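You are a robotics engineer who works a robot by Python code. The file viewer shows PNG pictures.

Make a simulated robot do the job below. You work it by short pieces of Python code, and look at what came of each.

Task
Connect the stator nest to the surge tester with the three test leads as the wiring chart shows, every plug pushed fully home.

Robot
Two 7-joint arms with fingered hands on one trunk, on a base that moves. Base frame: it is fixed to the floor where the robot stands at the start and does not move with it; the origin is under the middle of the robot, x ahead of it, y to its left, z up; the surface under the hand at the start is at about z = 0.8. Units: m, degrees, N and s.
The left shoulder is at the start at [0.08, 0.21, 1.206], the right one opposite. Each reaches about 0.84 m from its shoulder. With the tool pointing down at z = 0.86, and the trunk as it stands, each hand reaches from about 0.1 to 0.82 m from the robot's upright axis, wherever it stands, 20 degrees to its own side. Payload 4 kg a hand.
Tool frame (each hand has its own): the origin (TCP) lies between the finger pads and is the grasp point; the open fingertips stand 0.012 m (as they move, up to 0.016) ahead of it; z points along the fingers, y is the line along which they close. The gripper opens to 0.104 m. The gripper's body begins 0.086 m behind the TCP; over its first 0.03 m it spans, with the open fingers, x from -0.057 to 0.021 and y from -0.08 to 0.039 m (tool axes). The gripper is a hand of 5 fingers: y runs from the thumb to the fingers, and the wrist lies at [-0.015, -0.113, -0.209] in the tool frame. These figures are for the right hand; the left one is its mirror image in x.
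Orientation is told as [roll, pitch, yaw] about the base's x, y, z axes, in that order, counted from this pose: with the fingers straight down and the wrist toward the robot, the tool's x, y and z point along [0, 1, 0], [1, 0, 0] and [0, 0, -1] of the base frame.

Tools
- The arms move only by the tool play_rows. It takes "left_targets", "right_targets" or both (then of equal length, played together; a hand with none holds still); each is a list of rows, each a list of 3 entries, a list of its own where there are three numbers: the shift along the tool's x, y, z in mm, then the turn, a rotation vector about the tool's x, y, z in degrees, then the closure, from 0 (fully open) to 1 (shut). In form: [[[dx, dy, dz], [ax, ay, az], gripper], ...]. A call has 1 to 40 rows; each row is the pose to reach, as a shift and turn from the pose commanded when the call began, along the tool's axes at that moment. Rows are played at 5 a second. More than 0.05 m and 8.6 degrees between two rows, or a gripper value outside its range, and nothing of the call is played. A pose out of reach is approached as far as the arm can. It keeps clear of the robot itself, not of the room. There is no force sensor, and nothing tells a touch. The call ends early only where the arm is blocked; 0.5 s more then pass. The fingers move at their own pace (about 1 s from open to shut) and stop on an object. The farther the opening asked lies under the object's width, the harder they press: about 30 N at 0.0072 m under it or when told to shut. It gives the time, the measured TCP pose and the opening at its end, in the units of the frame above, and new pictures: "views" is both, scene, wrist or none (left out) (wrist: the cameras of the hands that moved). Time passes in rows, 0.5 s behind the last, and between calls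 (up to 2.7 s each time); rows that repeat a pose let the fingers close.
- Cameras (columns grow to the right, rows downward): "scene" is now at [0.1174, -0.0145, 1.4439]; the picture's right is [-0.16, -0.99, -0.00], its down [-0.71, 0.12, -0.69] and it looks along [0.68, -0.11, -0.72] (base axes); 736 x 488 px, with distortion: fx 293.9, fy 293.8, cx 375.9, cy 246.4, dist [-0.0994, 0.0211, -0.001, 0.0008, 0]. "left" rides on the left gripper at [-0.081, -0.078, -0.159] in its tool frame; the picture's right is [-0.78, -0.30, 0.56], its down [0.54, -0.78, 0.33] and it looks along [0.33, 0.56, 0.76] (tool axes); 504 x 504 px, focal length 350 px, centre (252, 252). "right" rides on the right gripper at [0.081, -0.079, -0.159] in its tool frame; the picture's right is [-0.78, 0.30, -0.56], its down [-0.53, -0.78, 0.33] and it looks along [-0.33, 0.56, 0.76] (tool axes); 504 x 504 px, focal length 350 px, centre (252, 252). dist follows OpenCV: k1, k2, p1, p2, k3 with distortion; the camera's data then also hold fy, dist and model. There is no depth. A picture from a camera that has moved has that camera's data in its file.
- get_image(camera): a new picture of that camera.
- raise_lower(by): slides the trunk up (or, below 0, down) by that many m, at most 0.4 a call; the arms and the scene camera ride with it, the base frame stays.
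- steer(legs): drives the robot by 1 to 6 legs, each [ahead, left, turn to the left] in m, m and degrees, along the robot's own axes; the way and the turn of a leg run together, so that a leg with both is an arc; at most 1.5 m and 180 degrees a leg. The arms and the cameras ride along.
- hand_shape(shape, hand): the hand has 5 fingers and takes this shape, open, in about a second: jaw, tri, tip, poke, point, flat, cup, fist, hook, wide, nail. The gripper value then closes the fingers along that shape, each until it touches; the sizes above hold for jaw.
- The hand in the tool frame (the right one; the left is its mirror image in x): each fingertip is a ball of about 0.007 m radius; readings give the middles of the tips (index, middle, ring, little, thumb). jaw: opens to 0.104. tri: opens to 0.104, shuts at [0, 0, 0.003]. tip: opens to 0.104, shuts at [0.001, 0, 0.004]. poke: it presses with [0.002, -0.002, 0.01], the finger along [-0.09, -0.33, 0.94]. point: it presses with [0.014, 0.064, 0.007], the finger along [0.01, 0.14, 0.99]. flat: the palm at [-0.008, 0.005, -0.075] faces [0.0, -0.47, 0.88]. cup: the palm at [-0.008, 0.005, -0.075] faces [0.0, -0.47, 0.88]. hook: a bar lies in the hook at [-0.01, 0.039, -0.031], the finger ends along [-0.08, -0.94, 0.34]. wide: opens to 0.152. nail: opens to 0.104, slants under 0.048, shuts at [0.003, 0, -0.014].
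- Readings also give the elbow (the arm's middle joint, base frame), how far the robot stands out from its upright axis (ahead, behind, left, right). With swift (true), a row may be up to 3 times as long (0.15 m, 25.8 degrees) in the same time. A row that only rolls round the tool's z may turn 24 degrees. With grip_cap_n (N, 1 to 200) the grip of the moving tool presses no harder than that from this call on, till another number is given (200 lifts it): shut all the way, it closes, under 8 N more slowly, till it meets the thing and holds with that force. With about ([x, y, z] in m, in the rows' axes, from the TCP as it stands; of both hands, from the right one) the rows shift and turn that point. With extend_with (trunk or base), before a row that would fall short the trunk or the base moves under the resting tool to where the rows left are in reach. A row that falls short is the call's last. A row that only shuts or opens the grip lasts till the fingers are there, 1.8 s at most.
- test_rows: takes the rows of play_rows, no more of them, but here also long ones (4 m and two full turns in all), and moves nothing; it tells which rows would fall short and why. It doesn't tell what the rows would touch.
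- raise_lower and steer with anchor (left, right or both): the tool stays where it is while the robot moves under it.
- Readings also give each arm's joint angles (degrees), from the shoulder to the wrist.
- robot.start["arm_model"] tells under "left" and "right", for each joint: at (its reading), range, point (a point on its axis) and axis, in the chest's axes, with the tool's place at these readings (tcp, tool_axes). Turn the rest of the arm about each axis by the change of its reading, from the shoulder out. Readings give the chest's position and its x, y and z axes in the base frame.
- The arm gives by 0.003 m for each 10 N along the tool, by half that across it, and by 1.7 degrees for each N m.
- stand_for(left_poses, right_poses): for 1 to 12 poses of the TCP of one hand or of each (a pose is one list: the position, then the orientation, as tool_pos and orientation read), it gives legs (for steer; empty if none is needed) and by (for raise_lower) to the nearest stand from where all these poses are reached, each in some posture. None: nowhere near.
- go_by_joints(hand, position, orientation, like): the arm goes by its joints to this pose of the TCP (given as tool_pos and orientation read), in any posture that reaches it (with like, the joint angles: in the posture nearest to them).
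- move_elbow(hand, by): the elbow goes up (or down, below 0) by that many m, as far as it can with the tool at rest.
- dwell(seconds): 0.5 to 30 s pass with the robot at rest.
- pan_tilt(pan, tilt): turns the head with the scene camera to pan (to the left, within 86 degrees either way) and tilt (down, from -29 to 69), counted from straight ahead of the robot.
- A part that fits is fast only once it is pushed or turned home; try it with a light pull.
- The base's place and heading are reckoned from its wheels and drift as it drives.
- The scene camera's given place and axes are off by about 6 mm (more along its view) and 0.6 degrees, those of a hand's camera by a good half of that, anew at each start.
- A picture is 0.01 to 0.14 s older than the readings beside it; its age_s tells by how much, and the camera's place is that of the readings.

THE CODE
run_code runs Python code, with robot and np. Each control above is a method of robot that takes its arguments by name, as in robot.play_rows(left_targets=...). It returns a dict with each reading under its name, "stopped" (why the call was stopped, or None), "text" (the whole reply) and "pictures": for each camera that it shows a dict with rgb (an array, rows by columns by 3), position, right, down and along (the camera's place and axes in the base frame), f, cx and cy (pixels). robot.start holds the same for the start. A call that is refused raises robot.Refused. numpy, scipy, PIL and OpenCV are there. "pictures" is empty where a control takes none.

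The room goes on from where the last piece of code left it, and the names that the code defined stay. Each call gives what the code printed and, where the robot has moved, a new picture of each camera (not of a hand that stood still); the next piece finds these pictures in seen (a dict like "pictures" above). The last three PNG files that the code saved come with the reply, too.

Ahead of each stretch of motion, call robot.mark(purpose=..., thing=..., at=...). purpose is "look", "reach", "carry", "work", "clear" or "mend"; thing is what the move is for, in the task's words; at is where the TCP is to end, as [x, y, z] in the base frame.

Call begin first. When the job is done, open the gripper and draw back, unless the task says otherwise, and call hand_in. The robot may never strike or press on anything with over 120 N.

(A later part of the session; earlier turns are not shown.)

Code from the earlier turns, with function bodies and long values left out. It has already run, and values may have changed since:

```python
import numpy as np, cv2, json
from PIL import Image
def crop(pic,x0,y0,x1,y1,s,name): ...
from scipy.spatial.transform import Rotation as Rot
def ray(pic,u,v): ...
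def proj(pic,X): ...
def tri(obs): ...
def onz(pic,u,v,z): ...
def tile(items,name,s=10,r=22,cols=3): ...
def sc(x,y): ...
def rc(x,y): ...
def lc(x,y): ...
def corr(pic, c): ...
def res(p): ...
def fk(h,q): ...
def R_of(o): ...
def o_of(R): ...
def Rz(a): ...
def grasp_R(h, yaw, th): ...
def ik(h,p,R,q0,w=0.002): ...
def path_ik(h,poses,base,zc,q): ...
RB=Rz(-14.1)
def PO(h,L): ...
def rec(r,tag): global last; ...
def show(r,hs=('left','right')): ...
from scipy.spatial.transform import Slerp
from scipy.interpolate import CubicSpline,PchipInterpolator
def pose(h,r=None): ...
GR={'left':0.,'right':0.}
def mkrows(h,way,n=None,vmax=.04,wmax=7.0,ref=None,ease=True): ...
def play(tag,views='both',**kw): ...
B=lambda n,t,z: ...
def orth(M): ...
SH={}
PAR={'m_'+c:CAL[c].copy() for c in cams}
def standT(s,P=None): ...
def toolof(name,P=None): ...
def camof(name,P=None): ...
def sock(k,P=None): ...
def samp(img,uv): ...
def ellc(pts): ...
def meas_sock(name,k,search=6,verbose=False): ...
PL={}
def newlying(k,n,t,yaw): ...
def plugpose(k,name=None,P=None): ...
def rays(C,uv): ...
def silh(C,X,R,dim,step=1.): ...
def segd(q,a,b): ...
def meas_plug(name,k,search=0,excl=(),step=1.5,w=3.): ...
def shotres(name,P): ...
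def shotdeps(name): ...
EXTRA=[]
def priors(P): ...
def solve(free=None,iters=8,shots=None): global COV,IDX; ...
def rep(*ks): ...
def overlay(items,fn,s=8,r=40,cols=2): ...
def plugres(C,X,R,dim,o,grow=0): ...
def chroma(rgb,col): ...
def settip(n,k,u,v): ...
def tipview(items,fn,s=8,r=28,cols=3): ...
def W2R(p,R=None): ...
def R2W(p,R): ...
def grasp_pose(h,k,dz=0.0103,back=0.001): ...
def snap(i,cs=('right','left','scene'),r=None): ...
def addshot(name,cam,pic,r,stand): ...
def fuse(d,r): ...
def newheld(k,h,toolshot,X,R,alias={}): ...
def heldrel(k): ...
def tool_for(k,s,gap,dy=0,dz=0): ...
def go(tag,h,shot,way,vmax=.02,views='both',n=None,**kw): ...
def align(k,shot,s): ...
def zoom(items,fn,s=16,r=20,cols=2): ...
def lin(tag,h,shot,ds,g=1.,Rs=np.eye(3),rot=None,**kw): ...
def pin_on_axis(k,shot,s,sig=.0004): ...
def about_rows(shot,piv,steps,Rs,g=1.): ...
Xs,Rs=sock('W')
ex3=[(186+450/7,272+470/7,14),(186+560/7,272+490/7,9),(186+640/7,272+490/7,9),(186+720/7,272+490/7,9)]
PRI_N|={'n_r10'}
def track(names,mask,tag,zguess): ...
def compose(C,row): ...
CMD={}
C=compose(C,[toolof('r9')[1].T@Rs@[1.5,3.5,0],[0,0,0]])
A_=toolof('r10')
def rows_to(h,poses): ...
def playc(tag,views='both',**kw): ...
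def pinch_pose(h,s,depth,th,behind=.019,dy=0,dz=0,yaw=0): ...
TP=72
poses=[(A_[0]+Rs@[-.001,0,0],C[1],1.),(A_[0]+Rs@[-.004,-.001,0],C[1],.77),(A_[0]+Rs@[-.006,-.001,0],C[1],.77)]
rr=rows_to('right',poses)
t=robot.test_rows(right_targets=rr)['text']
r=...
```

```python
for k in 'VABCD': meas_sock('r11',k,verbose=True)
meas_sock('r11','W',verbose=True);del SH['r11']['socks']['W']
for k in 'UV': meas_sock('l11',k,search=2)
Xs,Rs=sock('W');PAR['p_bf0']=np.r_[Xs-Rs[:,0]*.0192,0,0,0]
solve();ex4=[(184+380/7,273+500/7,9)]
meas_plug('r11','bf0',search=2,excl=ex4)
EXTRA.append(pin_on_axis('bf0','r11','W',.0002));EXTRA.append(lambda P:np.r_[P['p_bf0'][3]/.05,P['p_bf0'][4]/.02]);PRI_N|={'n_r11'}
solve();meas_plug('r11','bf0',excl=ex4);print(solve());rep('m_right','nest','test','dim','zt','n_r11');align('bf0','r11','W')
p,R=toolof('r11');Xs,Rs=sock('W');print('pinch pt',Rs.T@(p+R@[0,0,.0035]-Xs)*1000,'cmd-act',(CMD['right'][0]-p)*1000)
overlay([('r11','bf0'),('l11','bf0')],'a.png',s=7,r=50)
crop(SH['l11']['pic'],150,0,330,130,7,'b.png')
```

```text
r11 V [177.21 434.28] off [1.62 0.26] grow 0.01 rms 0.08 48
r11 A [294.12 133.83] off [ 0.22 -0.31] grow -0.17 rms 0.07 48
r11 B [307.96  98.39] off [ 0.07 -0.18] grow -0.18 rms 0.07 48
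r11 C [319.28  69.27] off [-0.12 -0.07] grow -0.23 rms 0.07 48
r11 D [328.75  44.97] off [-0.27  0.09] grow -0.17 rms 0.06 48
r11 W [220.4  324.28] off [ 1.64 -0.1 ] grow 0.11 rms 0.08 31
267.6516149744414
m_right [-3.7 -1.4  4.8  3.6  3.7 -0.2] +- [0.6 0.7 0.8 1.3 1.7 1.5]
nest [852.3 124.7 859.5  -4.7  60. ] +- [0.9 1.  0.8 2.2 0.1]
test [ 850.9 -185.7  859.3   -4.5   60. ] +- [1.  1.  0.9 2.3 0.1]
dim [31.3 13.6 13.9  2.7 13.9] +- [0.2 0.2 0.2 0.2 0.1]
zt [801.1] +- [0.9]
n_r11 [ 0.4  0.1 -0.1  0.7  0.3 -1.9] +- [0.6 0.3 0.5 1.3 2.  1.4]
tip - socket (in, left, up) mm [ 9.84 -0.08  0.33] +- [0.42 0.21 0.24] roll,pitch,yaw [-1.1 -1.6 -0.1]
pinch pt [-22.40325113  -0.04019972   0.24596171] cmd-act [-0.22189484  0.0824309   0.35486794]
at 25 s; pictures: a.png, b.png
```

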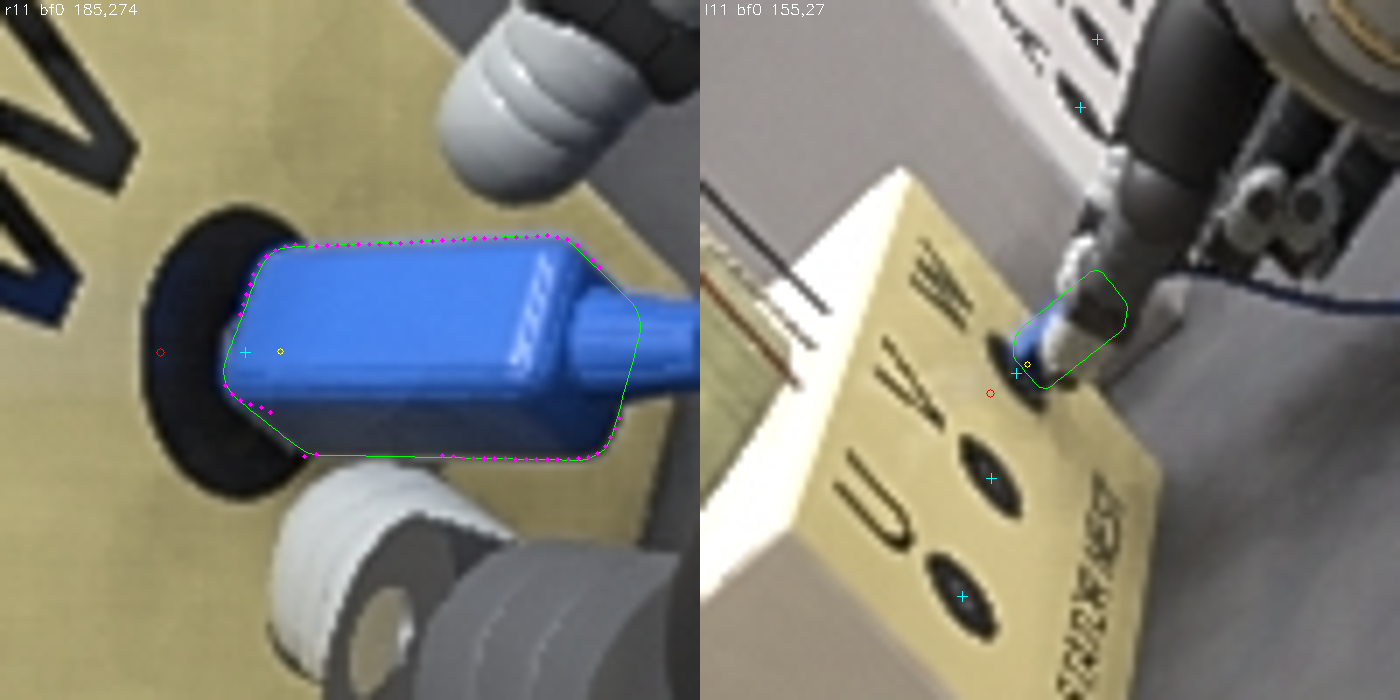

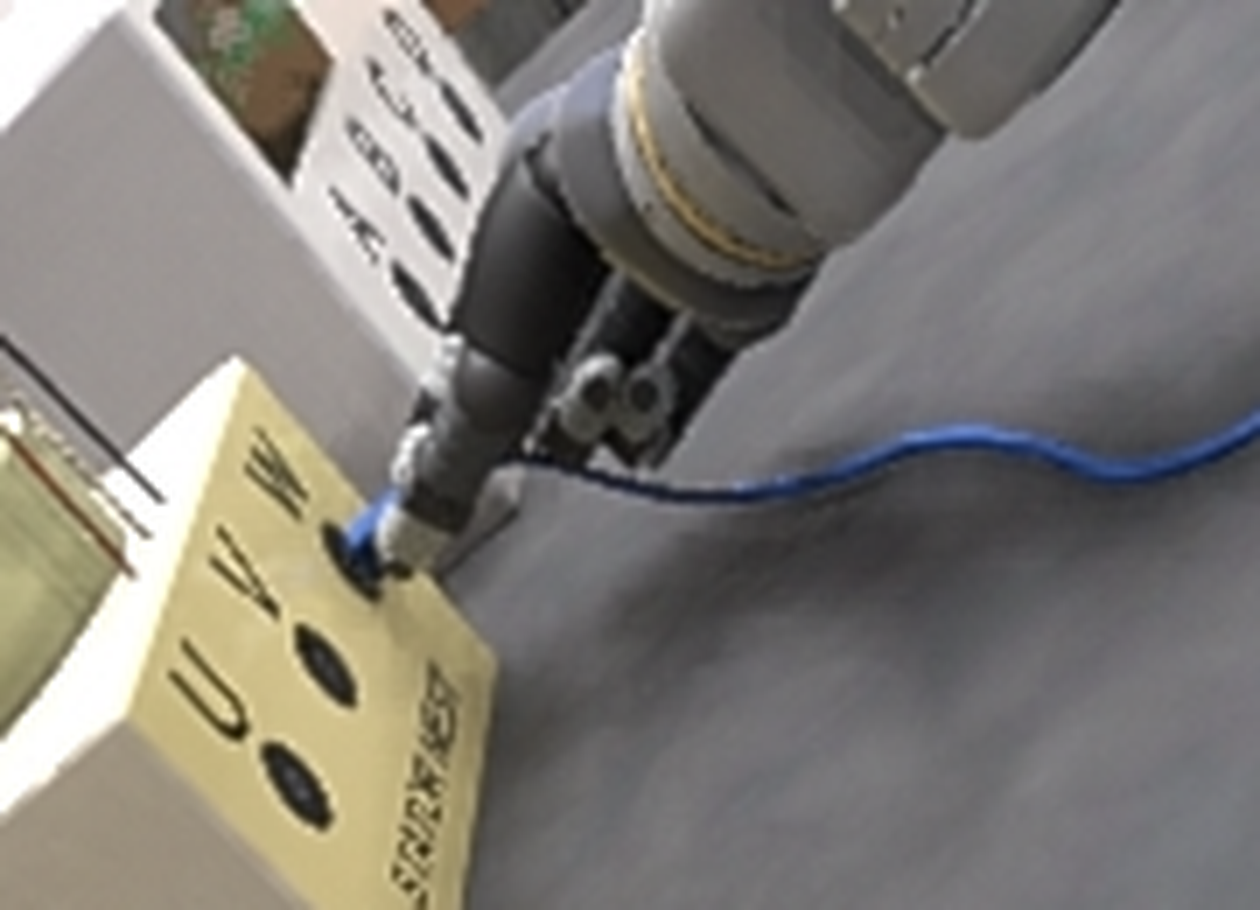

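```python
def linc(tag,h,ds,g=1.,Rs=np.eye(3),**kw):
    p0,Rr=CMD[h];gs=g if np.ndim(g) else [g]*len(ds)
    return playc(tag,**{h:[[(Rr.T@Rs@np.array(d,float)).round(2).tolist(),[0,0,0],float(gg)] for d,gg in zip(ds,gs)]},**kw)
robot.mark(purpose='work',thing='blue test lead, press plug home in stator nest socket W',at=W2R(CMD['right'][0]+Rs@[.004,0,0]).tolist())
r=linc('blue_press','right',[[0,0,0],[0,-.6,0],[0,-1.2,0],[2.5,-1.2,0],[5,-1.2,0],[7.5,-1.2,0],[10,-1.2,0],[11.5,-1.2,0]],Rs=Rs);snap(12,('right','left'))
def fitfree(i,k,prev,s,socks,excl,cam='r',search=5,verbose=False):
    n=cam+str(i)
    for kk in socks: meas_sock(n,kk,verbose=verbose)
    PL[k]=('free',);PAR['p_'+k]=PAR['p_'+prev].copy() if isinstance(prev,str) else np.array(prev,float);PRI_N.add('n_'+n)
    solve(free={'n_'+n},iters=4,shots=[n]) if False else None
    EXTRA.append(pin_on_axis(k,n,s,.0002));EXTRA.append(lambda P:np.r_[P['p_'+k][3]/.05,P['p_'+k][4]/.02,P['p_'+k][5]/.1])
    fr={'n_'+n,'p_'+k};solve(free={'n_'+n},iters=4,shots=[n])
    meas_plug(n,k,search=search,excl=excl);solve(free=fr,iters=6,shots=[n]);meas_plug(n,k,excl=excl);solve(free=fr,iters=6,shots=[n])
    align(k,n,s);h={'r':'right','l':'left'}[cam];print('cmd-act',(sock(s)[1].T@(CMD[h][0]-toolof(n)[0])*1000).round(1),'chest',(RB.T@SH[n]['r']['chest position']).round(4))
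ex5=[(240,343,14),(255,343,10)]
fitfree(12,'bf1','bf0','W','VABCD',ex5)
overlay([('r12','bf1'),('l12','bf1')],'a.png',s=7,r=50)
```

```text
t 27.1 stopped None base [0.2243, 0.2512, -13.3]
right [ 0.809  -0.1927  0.8621] bench [0.8316 0.0102 0.8621] [71.9, -0.2, -104.2] gap 0.0075 q [32.9, 31.3, -63.7, 64.1, -50.6, -60.0, 171.5] elb [0.3469, -0.0898, 0.9467]
   tips [[0.0016, 0.0103, 0.0035], [-0.0086, -0.0016, -0.0578], [-0.0255, -0.0051, -0.0655], [-0.0368, -0.0056, -0.0703], [-0.0013, -0.0126, 0.0021]]
   cam in tool [ 0.0818 -0.0774 -0.1578] [-0.3348  0.5564  0.7604] [-0.775   0.2966 -0.5581]
tip - socket (in, left, up) mm [12.72  0.2   0.39] +- [0.35 0.24 0.27] roll,pitch,yaw [-2.1 -1.3  1.5]
cmd-act [ 6.8 -0.4 -0.3] chest [0.1578 0.303  1.2058]
at 27 s; pictures: scene, right, a.png
```

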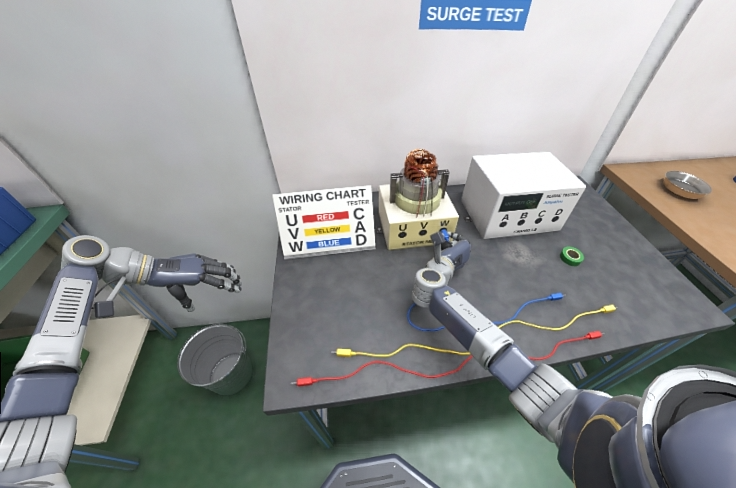

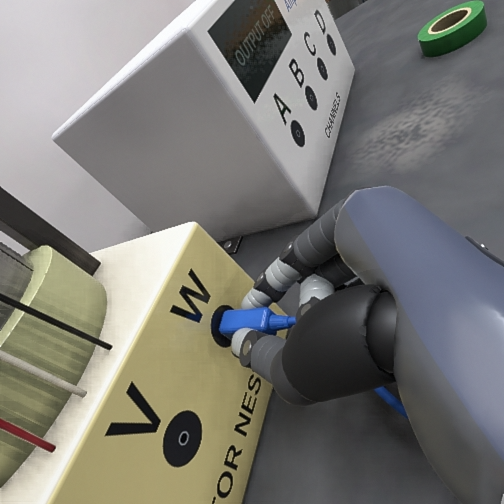

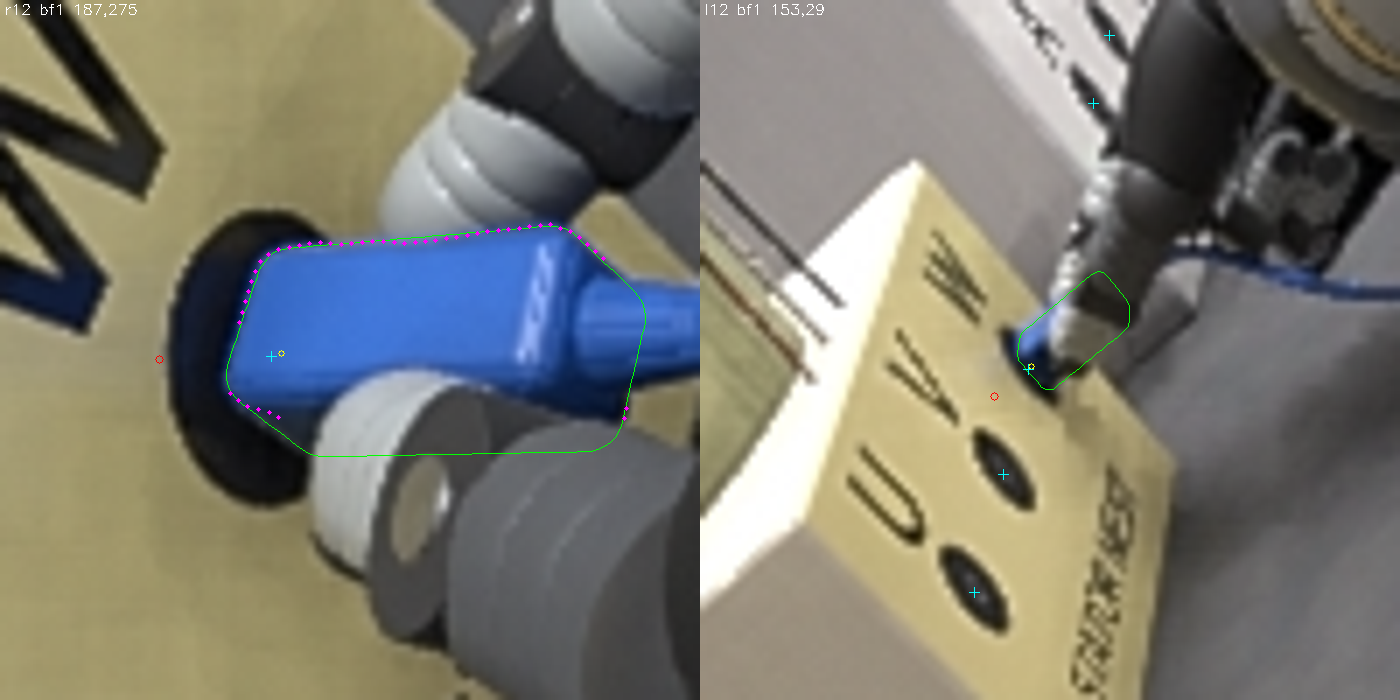

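```python
r=linc('blue_press2','right',[[2,0,0],[4,0,0]],Rs=Rs);snap(13,('right','left'))
fitfree(13,'bf2','bf1','W','VABCD',ex5,search=2)
overlay([('r13','bf2'),('l13','bf2')],'a.png',s=7,r=50)
```

```text
t 27.8 stopped None base [0.2243, 0.2511, -13.3]
right [ 0.8103 -0.1935  0.8612] bench [0.833  0.0097 0.8612] [71.9, -0.2, -104.3] gap 0.0076 q [32.3, 31.7, -63.4, 63.5, -50.4, -60.1, 171.7] elb [0.3466, -0.091, 0.9462]
   tips [[0.0016, 0.0103, 0.0035], [-0.0086, -0.0016, -0.0578], [-0.0254, -0.0044, -0.0664], [-0.0368, -0.0056, -0.0703], [-0.0021, -0.012, 0.0018]]
   cam in tool [ 0.0833 -0.078  -0.1584] [-0.3355  0.5559  0.7605] [-0.7743  0.2972 -0.5588]
tip - socket (in, left, up) mm [13.07  0.18  0.33] +- [0.34 0.25 0.27] roll,pitch,yaw [-2.2 -1.   1.3]
cmd-act [10.  -0.6 -0.5] chest [0.1564 0.303  1.2059]
at 28 s; pictures: scene, a.png
```

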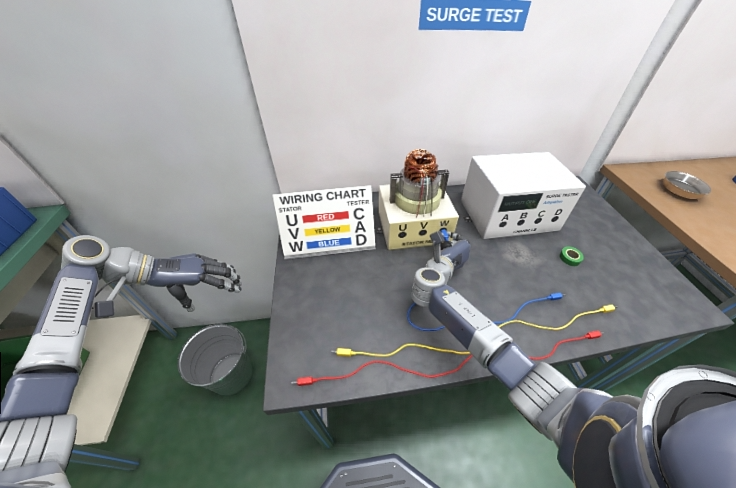

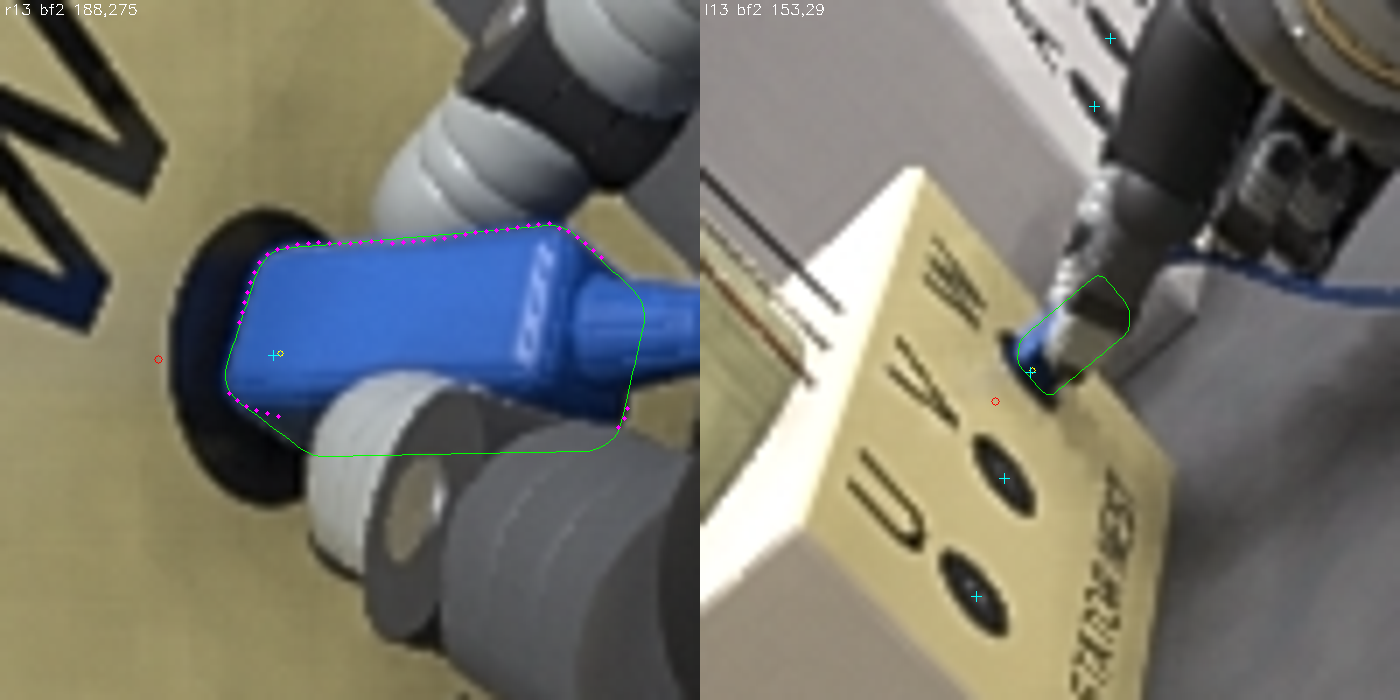

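```python
robot.mark(purpose='work',thing='blue test lead, light pull on the plug in W',at=W2R(CMD['right'][0]+Rs@[-.0135,0,0]).tolist())
r=linc('blue_pull','right',[[-5,0,0],[-10,0,0],[-12,0,0],[-13.3,0,0]],Rs=Rs);snap(14,('right','left'))
fitfree(14,'bf3','bf2','W','VABCD',ex5,search=3)
overlay([('r14','bf3'),('l14','bf3')],'a.png',s=7,r=50)
for n in('r11','r12','r13','r14'): meas_sock(n,'W',search=1,verbose=True);del SH[n]['socks']['W']
```

```text
t 28.9 stopped None base [0.2248, 0.251, -13.2]
right [ 0.8078 -0.1934  0.8624] bench [0.8306 0.0092 0.8624] [72.0, -0.3, -103.9] gap 0.0073 q [34.0, 30.3, -63.7, 65.6, -51.5, -59.7, 170.8] elb [0.3438, -0.0889, 0.9429]
   tips [[0.0016, 0.0103, 0.0035], [-0.0086, -0.0016, -0.0578], [-0.0254, -0.0044, -0.0664], [-0.0368, -0.0056, -0.0703], [-0.0011, -0.0112, 0.0024]]
   cam in tool [ 0.0819 -0.0785 -0.1581] [-0.3359  0.556   0.7603] [-0.7753  0.2952 -0.5583]
tip - socket (in, left, up) mm [13.1   0.17  0.36] +- [0.35 0.25 0.27] roll,pitch,yaw [-2.1 -1.   1.5]
cmd-act [-1.3 -0.5 -0.6] chest [0.1626 0.3033 1.206 ]
r11 W [220.33 324.31] off [0.37 0.03] grow 0.07 rms 0.09 32
r12 W [225.99 326.02] off [0.25 0.2 ] grow 0.12 rms 0.11 29
r13 W [227.22 325.87] off [0.15 0.15] grow 0.17 rms 0.05 29
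r14 W [225.03 326.06] off [0.34 0.13] grow 0.19 rms 0.13 29
at 29 s; pictures: scene, a.png
```

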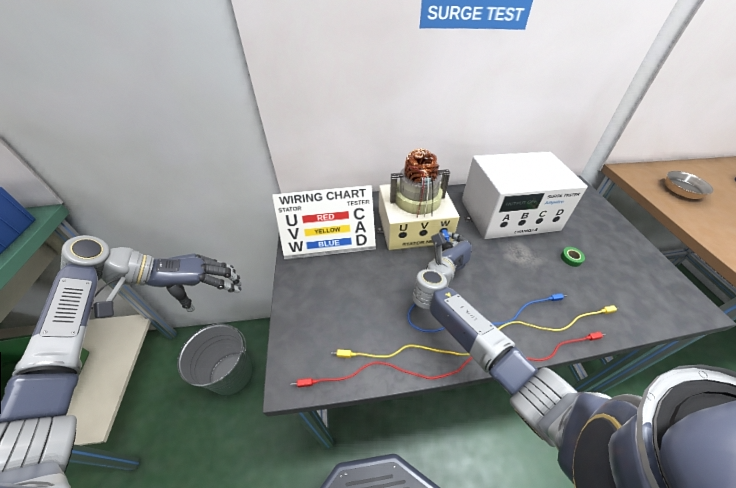

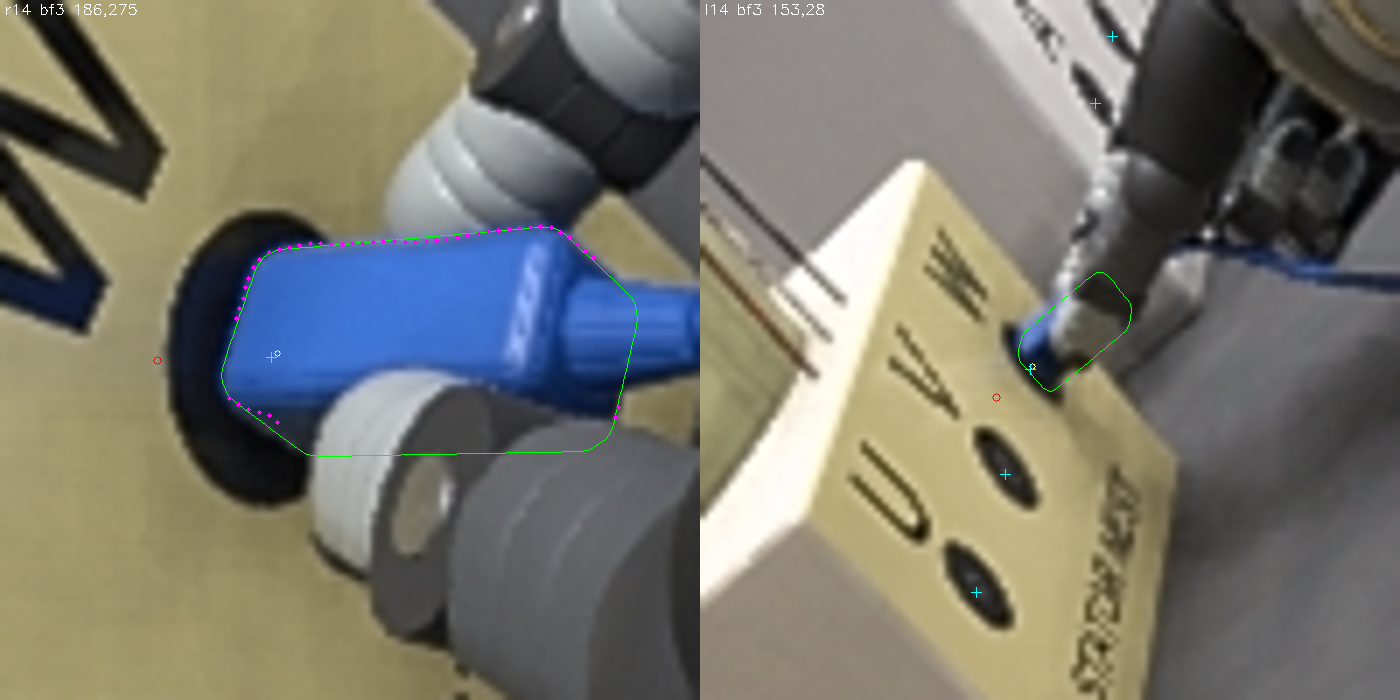

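```python
for k in 'UV': meas_sock('l14',k,search=2)
solve(free={'n_l14'},shots=['l14'])
for k in('yelL','redL'):
    print(k,proj(camof('l14'),plugpose(k)[0]),meas_plug('l14',k,search=2) if k=='yelL' else '')
addshot('s14','scene',last['pictures']['scene'],last,1)
for k in 'UVABCD': meas_sock('s14',k,search=3)
solve(free={'n_s14'},shots=['s14'])
for k in('yelL','redL','blueR','yelR','redR'): print(k,meas_plug('s14',k,search=2))
print(solve());rep('p_yelL','p_redL','zt','nest')
overlay([('l14','yelL'),('s14','yelL'),('s14','redL'),('s14','blueR'),('s14','yelR'),('s14','redR')],'a.png',s=8,r=25,cols=3)
crop(SH['l14']['pic'],0,0,504,300,2.5,'b.png')
```

```text
yelL [407.82784987  81.24103158] (32, array([1., 0.]))
redL [505.98054792  89.14586642] 
yelL (22, array([1., 1.]))
redL (23, array([0., 0.]))
blueR (15, array([0., 0.]))
yelR (16, array([0., 0.]))
redR (18, array([0., 0.]))
373.3659396835602
p_yelL [ 555.7  319.4 1546.6] +- [1.  1.1 8.4]
p_redL [ 501.3  407.5 1561.9] +- [ 1.1  1.1 16.8]
zt [801.1] +- [0.7]
nest [852.3 124.6 859.6  -4.6  60. ] +- [0.9 0.9 0.6 2.1 0.1]
at 29 s; pictures: a.png, b.png
```

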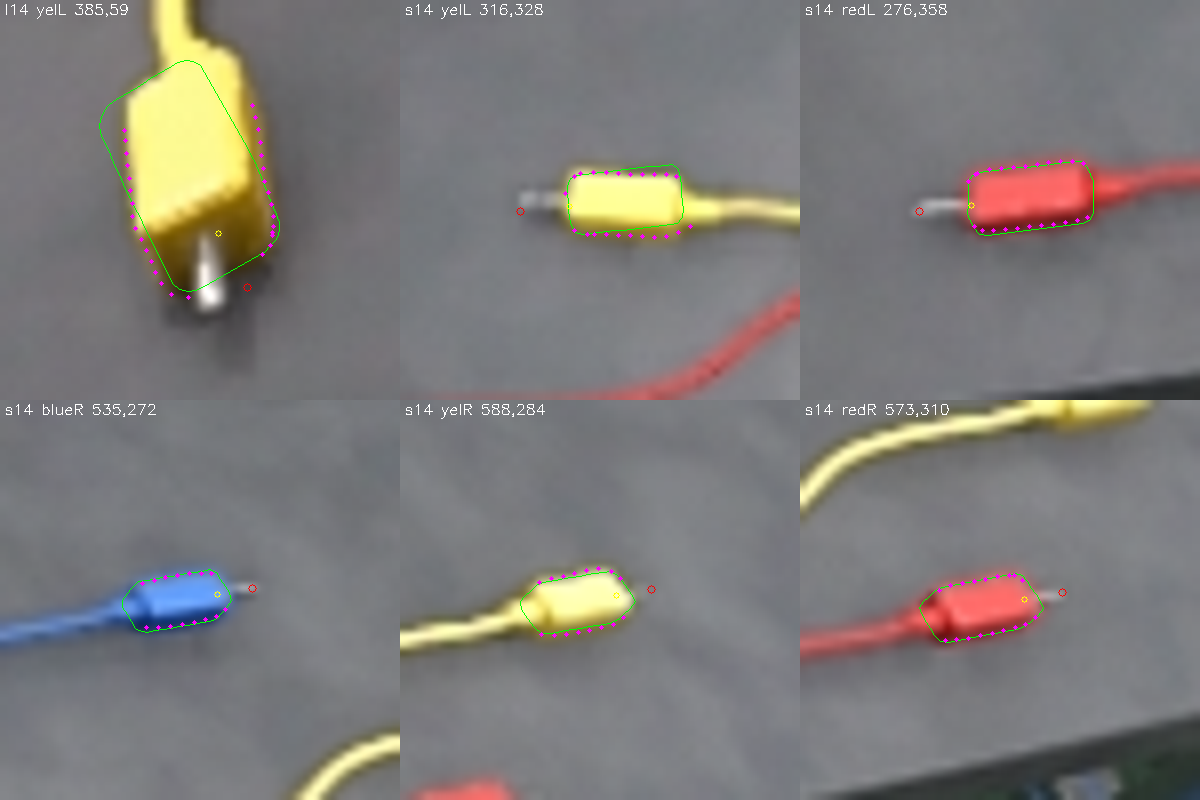

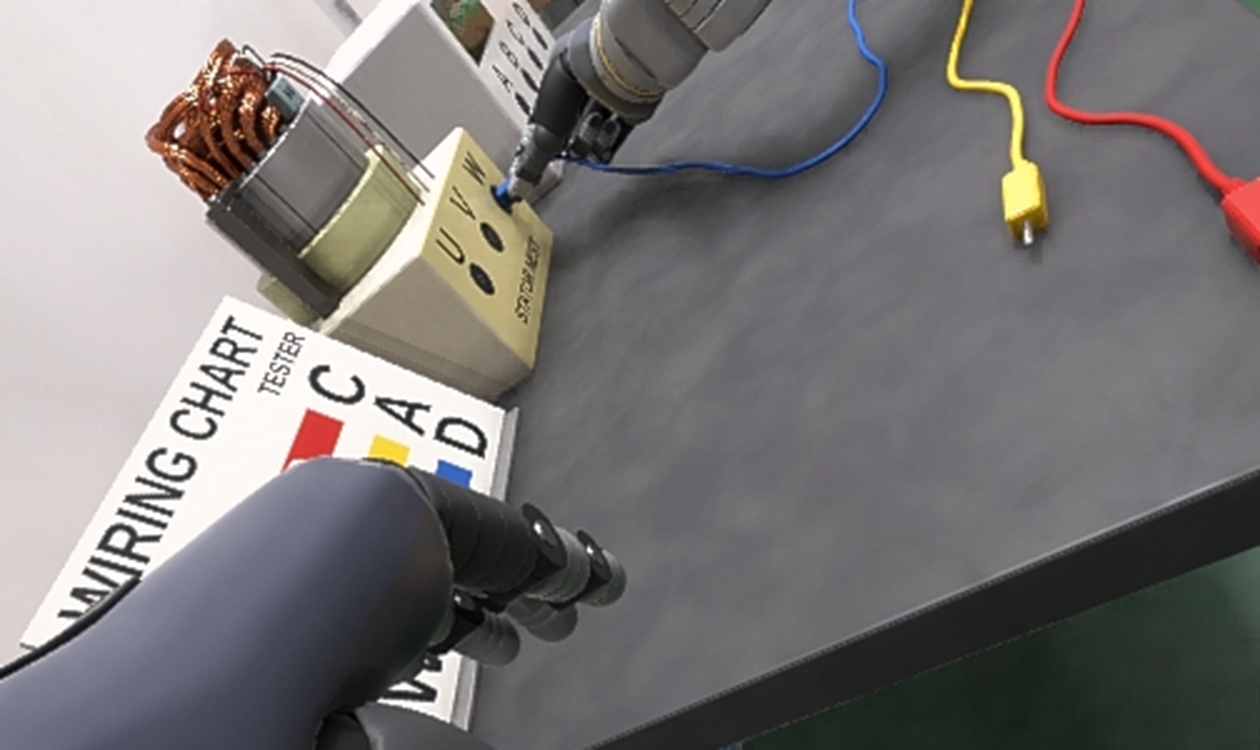

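```python
for n in('l14','s14'): del SH[n]['plugs']['yelL']
newlying('yelL2',.5555,.3195,82)
for it in range(3):
    meas_plug('l14','yelL2',search=1 if it==0 else 0);meas_plug('s14','yelL2');settip('l14','yelL2',385+211/8,59+303/8)
    solve(free={'p_yelL2'},shots=['l14','s14'],iters=4)
rep('p_yelL2')
overlay([('l14','yelL2'),('s14','yelL2')],'a.png',s=8,r=25)
def topview(name,fn,z=.803,n0=.43,n1=.9,t0=-.6,t1=.52,s=1200,marks=()):
    C=camof(name);nn,tt=np.meshgrid(np.arange(n1,n0,-1/s),np.arange(t1,t0,-1/s),indexing='ij')
    uv=proj(C,np.c_[nn.ravel(),tt.ravel(),np.full(nn.size,z)]).reshape(*nn.shape,2).astype(np.float32)-.5
    im=cv2.remap(C['rgb'].astype(np.uint8),uv[...,0],uv[...,1],cv2.INTER_CUBIC);f=lambda n,t:(int((t1-t)*s),int((n1-n)*s))
    for t in np.arange(-.7,.6,.1): cv2.line(im,f(n0,t),f(n0+.01,t),(255,255,255));cv2.putText(im,'%.1f'%t,f(n0+.012,t),0,.4,(255,255,255))
    for n in np.arange(.5,.9,.1): cv2.line(im,f(n,t1),f(n,t1-.01),(255,255,255));cv2.putText(im,'%.1f'%n,f(n,t1-.012),0,.4,(255,255,255))
    for X,r in marks: cv2.circle(im,f(X[0],X[1]),int(r*s),(0,255,0),1)
    Image.fromarray(im).save(fn)
pg,Rg=grasp_pose('right','yelL2')
topview('s14','b.png',marks=[(pg+Rg@[0,.0215,.004],.007),(pg+Rg@[0,-.0225,.003],.008)])
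```

```text
p_yelL2 [ 554.5  319.5 1359.4] +- [0.2 0.4 9.8]
at 29 s; pictures: a.png, b.png
```

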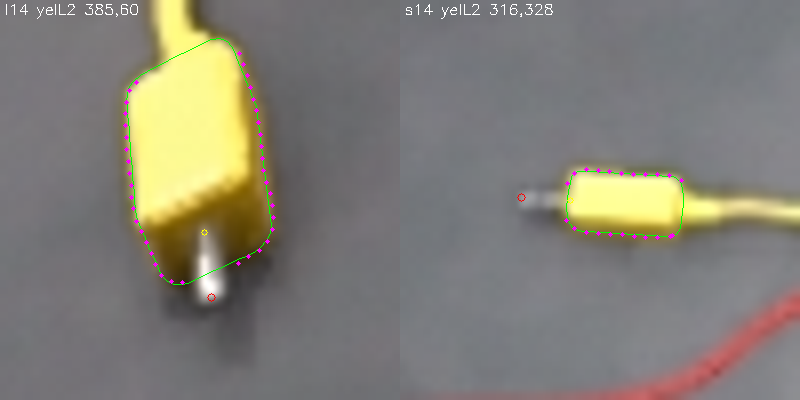

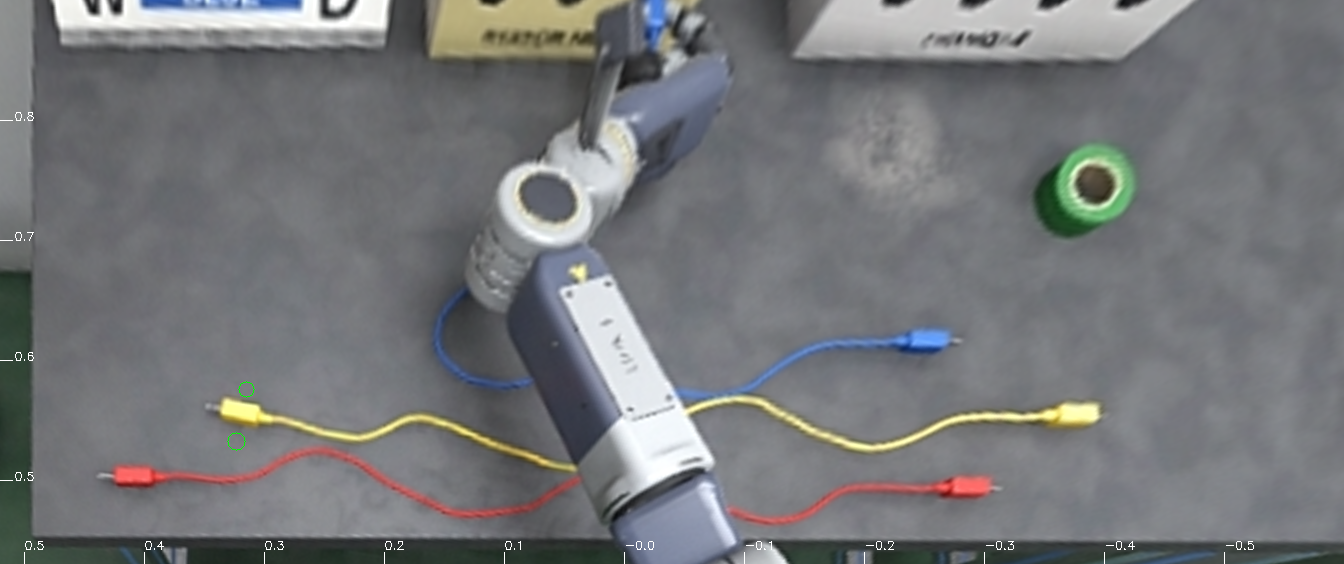

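```python
def path(h,way,vmax=.04,wmax=7.,start=None):
    """smooth rows (bench-frame poses) from the commanded pose (or start) through way"""
    p0,Rr,g0=start or (*CMD[h],GR[h])
    P=np.array([p0]+[w[0] for w in way]);Rs_=Rot.from_matrix(np.array([Rr]+[w[1] for w in way]));G=np.array([g0]+[w[2] for w in way])
    V=np.array([w[3] if len(w)>3 else vmax for w in way])
    seg=np.maximum(np.maximum(np.linalg.norm(np.diff(P,axis=0),axis=1)/V,np.degrees((Rs_[:-1].inv()*Rs_[1:]).magnitude())/wmax),1e-3)
    s=np.r_[0,np.cumsum(seg)];sp=PchipInterpolator(s,P);sl=Slerp(s,Rs_);N=max(1,int(np.ceil(s[-1])))
    while True:
        u=np.clip(np.arange(1,N+1)/N*s[-1],0,s[-1]);pp=sp(u);RR=sl(u);gg=np.interp(u,s,G)
        dp=np.linalg.norm(np.diff(np.vstack([p0,pp]),axis=0),axis=1).max()
        al=Rot.concatenate([Rs_[0],RR]);dr=np.degrees((al[:-1].inv()*al[1:]).magnitude()).max()
        if dp<.0495 and dr<8.5: break
        N+=1
    return [(p,R.as_matrix(),g) for p,R,g in zip(pp,RR,gg)]
def run(tag,h,poses,check=True,**kw):
    rows=rows_to(h,poses)
    if check:
        t=robot.test_rows(**{h+'_targets':rows})['text']
        if 'every row' not in t: print(t);raise Exception('not reachable')
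    return playc(tag,**{h:rows},**kw)
pc,Rc=CMD['right'];pg,Rg=grasp_pose('right','yelL2')
p1=pc+[.001,0,0]
poses=[(p1,Rc,.74)]
poses+=path('right',[(p1+[-.008,0,.03],grasp_R('right',0,62),.72,.015),(np.array([.76,.08,.93]),grasp_R('right',18,45),.72),(np.array([.61,.27,.90]),grasp_R('right',66,34),.72),(pg+[0,-.002,.03],Rg,.72,.03),(pg,Rg,.72,.012)],start=(p1,Rc,.74))
print(len(poses))
robot.mark(purpose='clear',thing='blue test lead, plug in W',at=W2R(poses[3][0]).tolist())
robot.mark(purpose='reach',thing='yellow test lead, stator end plug',at=W2R(pg).tolist())
r=run('yelL_down','right',poses);snap(15)
overlay([('r15','yelL2'),('l15','yelL2')],'a.png',s=7,r=50)
crop(SH['l15']['pic'],170,40,250,130,12,'b.png')
```

```text
20
t 34.1 stopped None base [0.2245, 0.2511, -13.3]
right [0.6147 0.1757 0.8123] bench [0.5534 0.3202 0.8123] [31.7, 0.0, -25.5] gap 0.0314 q [69.2, 25.4, -124.8, 110.0, -11.0, -58.0, 91.2] elb [0.257, -0.109, 0.9392]
   tips [[0.0, 0.0207, 0.004], [-0.0092, -0.0029, -0.0475], [-0.0249, -0.0071, -0.0549], [-0.0358, -0.0081, -0.0624], [0.0013, -0.0226, 0.0035]]
   cam in tool [ 0.0785 -0.0791 -0.1599] [-0.3335  0.5564  0.7611] [-0.7765  0.2958 -0.5565]
at 34 s; pictures: scene, right, a.png, b.png
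```

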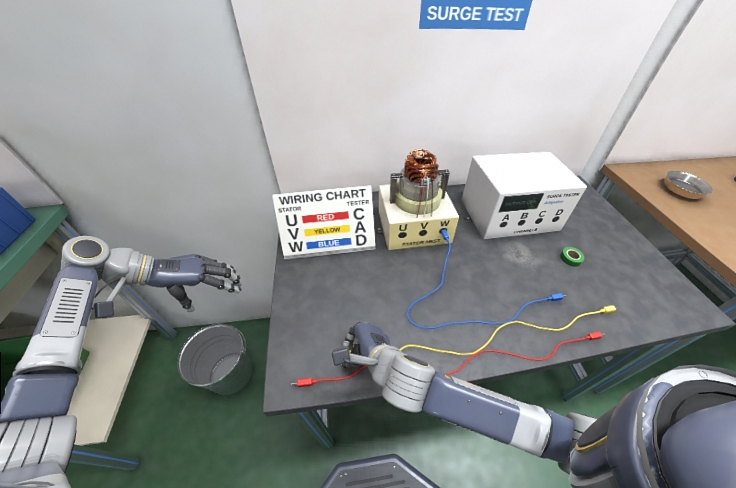

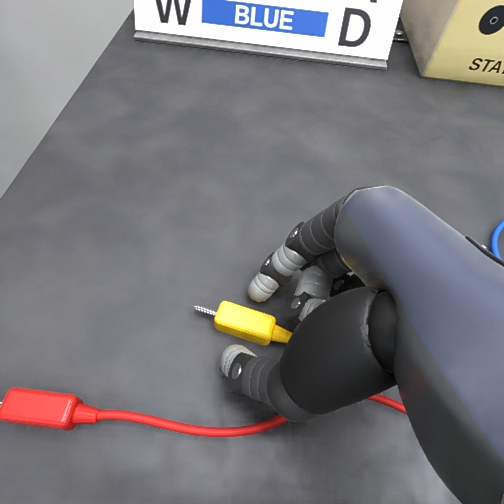

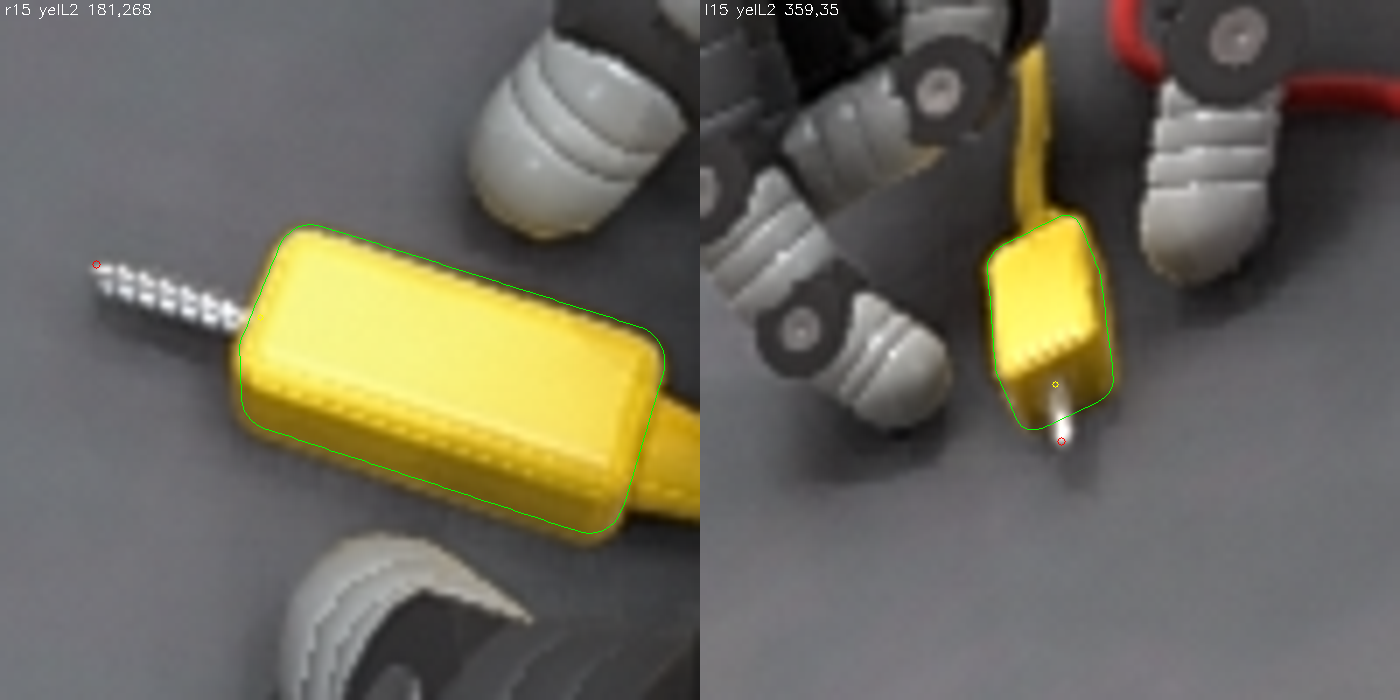

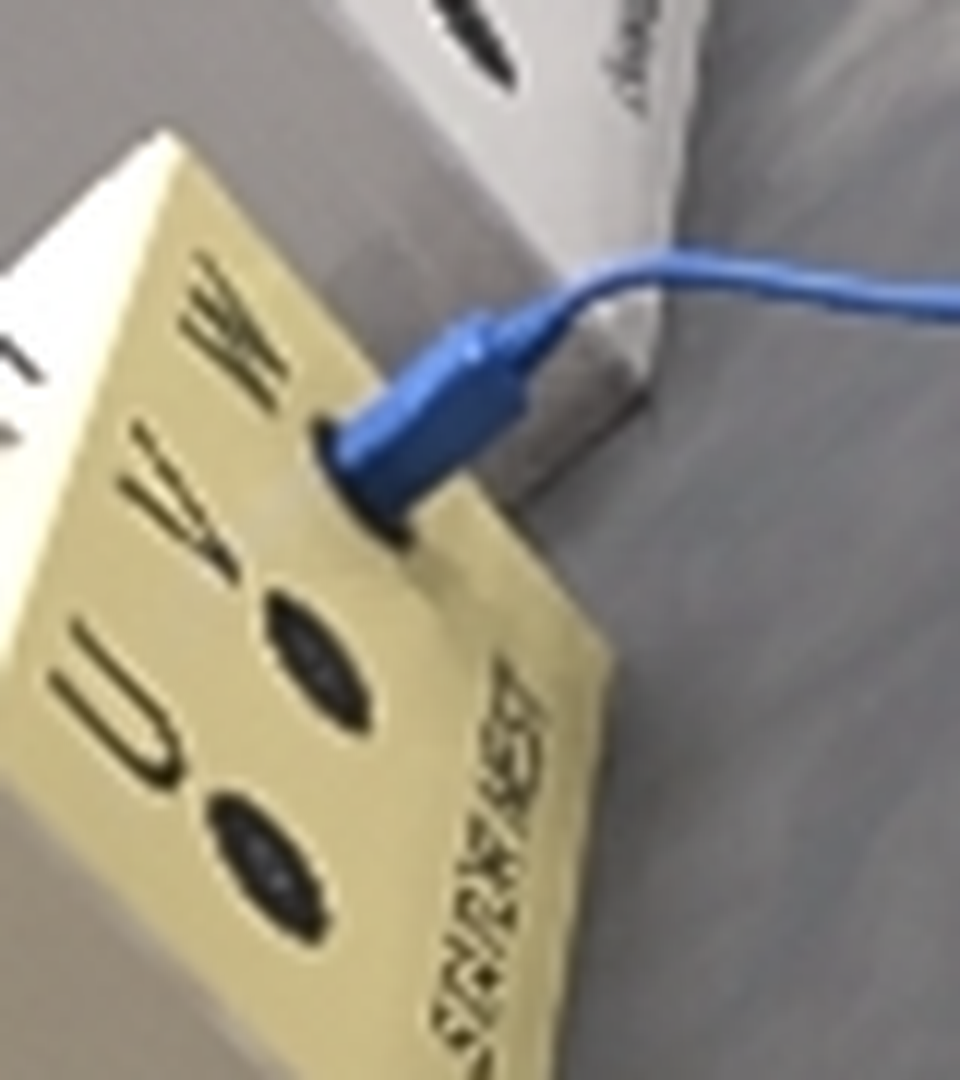

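```python
meas_plug('r15','yelL2',search=2);meas_plug('l15','yelL2',search=1);settip('r15','yelL2',181+94/7,268+272/7);settip('l15','yelL2',359+(1062-700)/7,35+438/7)
for k in 'UVA':meas_sock('l15',k,search=2)
meas_sock('r15','U',verbose=True)
solve();rep('p_yelL2','zt','dim');p,R=toolof('r15');print('cmd-act',(CMD['right'][0]-p)*1000,'plug in tool',R.T@(plugpose('yelL2')[0]-p)*1000)
r=linc('yelL_close','right',[[0,0,0]]*3);snap(16,('right','left'))
overlay([('r16','yelL2'),('l16','yelL2')],'a.png',s=7,r=50)
```

```text
r15 U [493.89  20.45] off [0.27 0.02] grow -0.05 rms 0.06 40
p_yelL2 [ 553.9  319.6 1357.8] +- [1.  1.1 4.7]
zt [801.2] +- [0.7]
dim [31.3 13.5 14.1  2.7 13.7] +- [0.2 0.1 0.2 0.2 0.1]
cmd-act [ 0.0996292   1.26260877 -0.33630143] plug in tool [ 1.54082767 -0.74625099  5.07587815]
t 35.2 stopped None base [0.2245, 0.2511, -13.3]
right [0.6146 0.1765 0.81  ] bench [0.5531 0.3209 0.81  ] [31.8, 0.0, -25.7] gap 0.0183 q [69.2, 25.2, -124.9, 109.8, -11.3, -58.1, 91.4] elb [0.2564, -0.1071, 0.9402]
   tips [[0.0016, 0.0112, 0.0023], [-0.0083, -0.0031, -0.0581], [-0.0243, -0.0068, -0.0633], [-0.0356, -0.0057, -0.0706], [0.0014, -0.0138, 0.0012]]
   cam in tool [ 0.0808 -0.0768 -0.1602] [-0.3349  0.5538  0.7623] [-0.7759  0.297  -0.5566]
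at 35 s; pictures: scene, right, a.png
```

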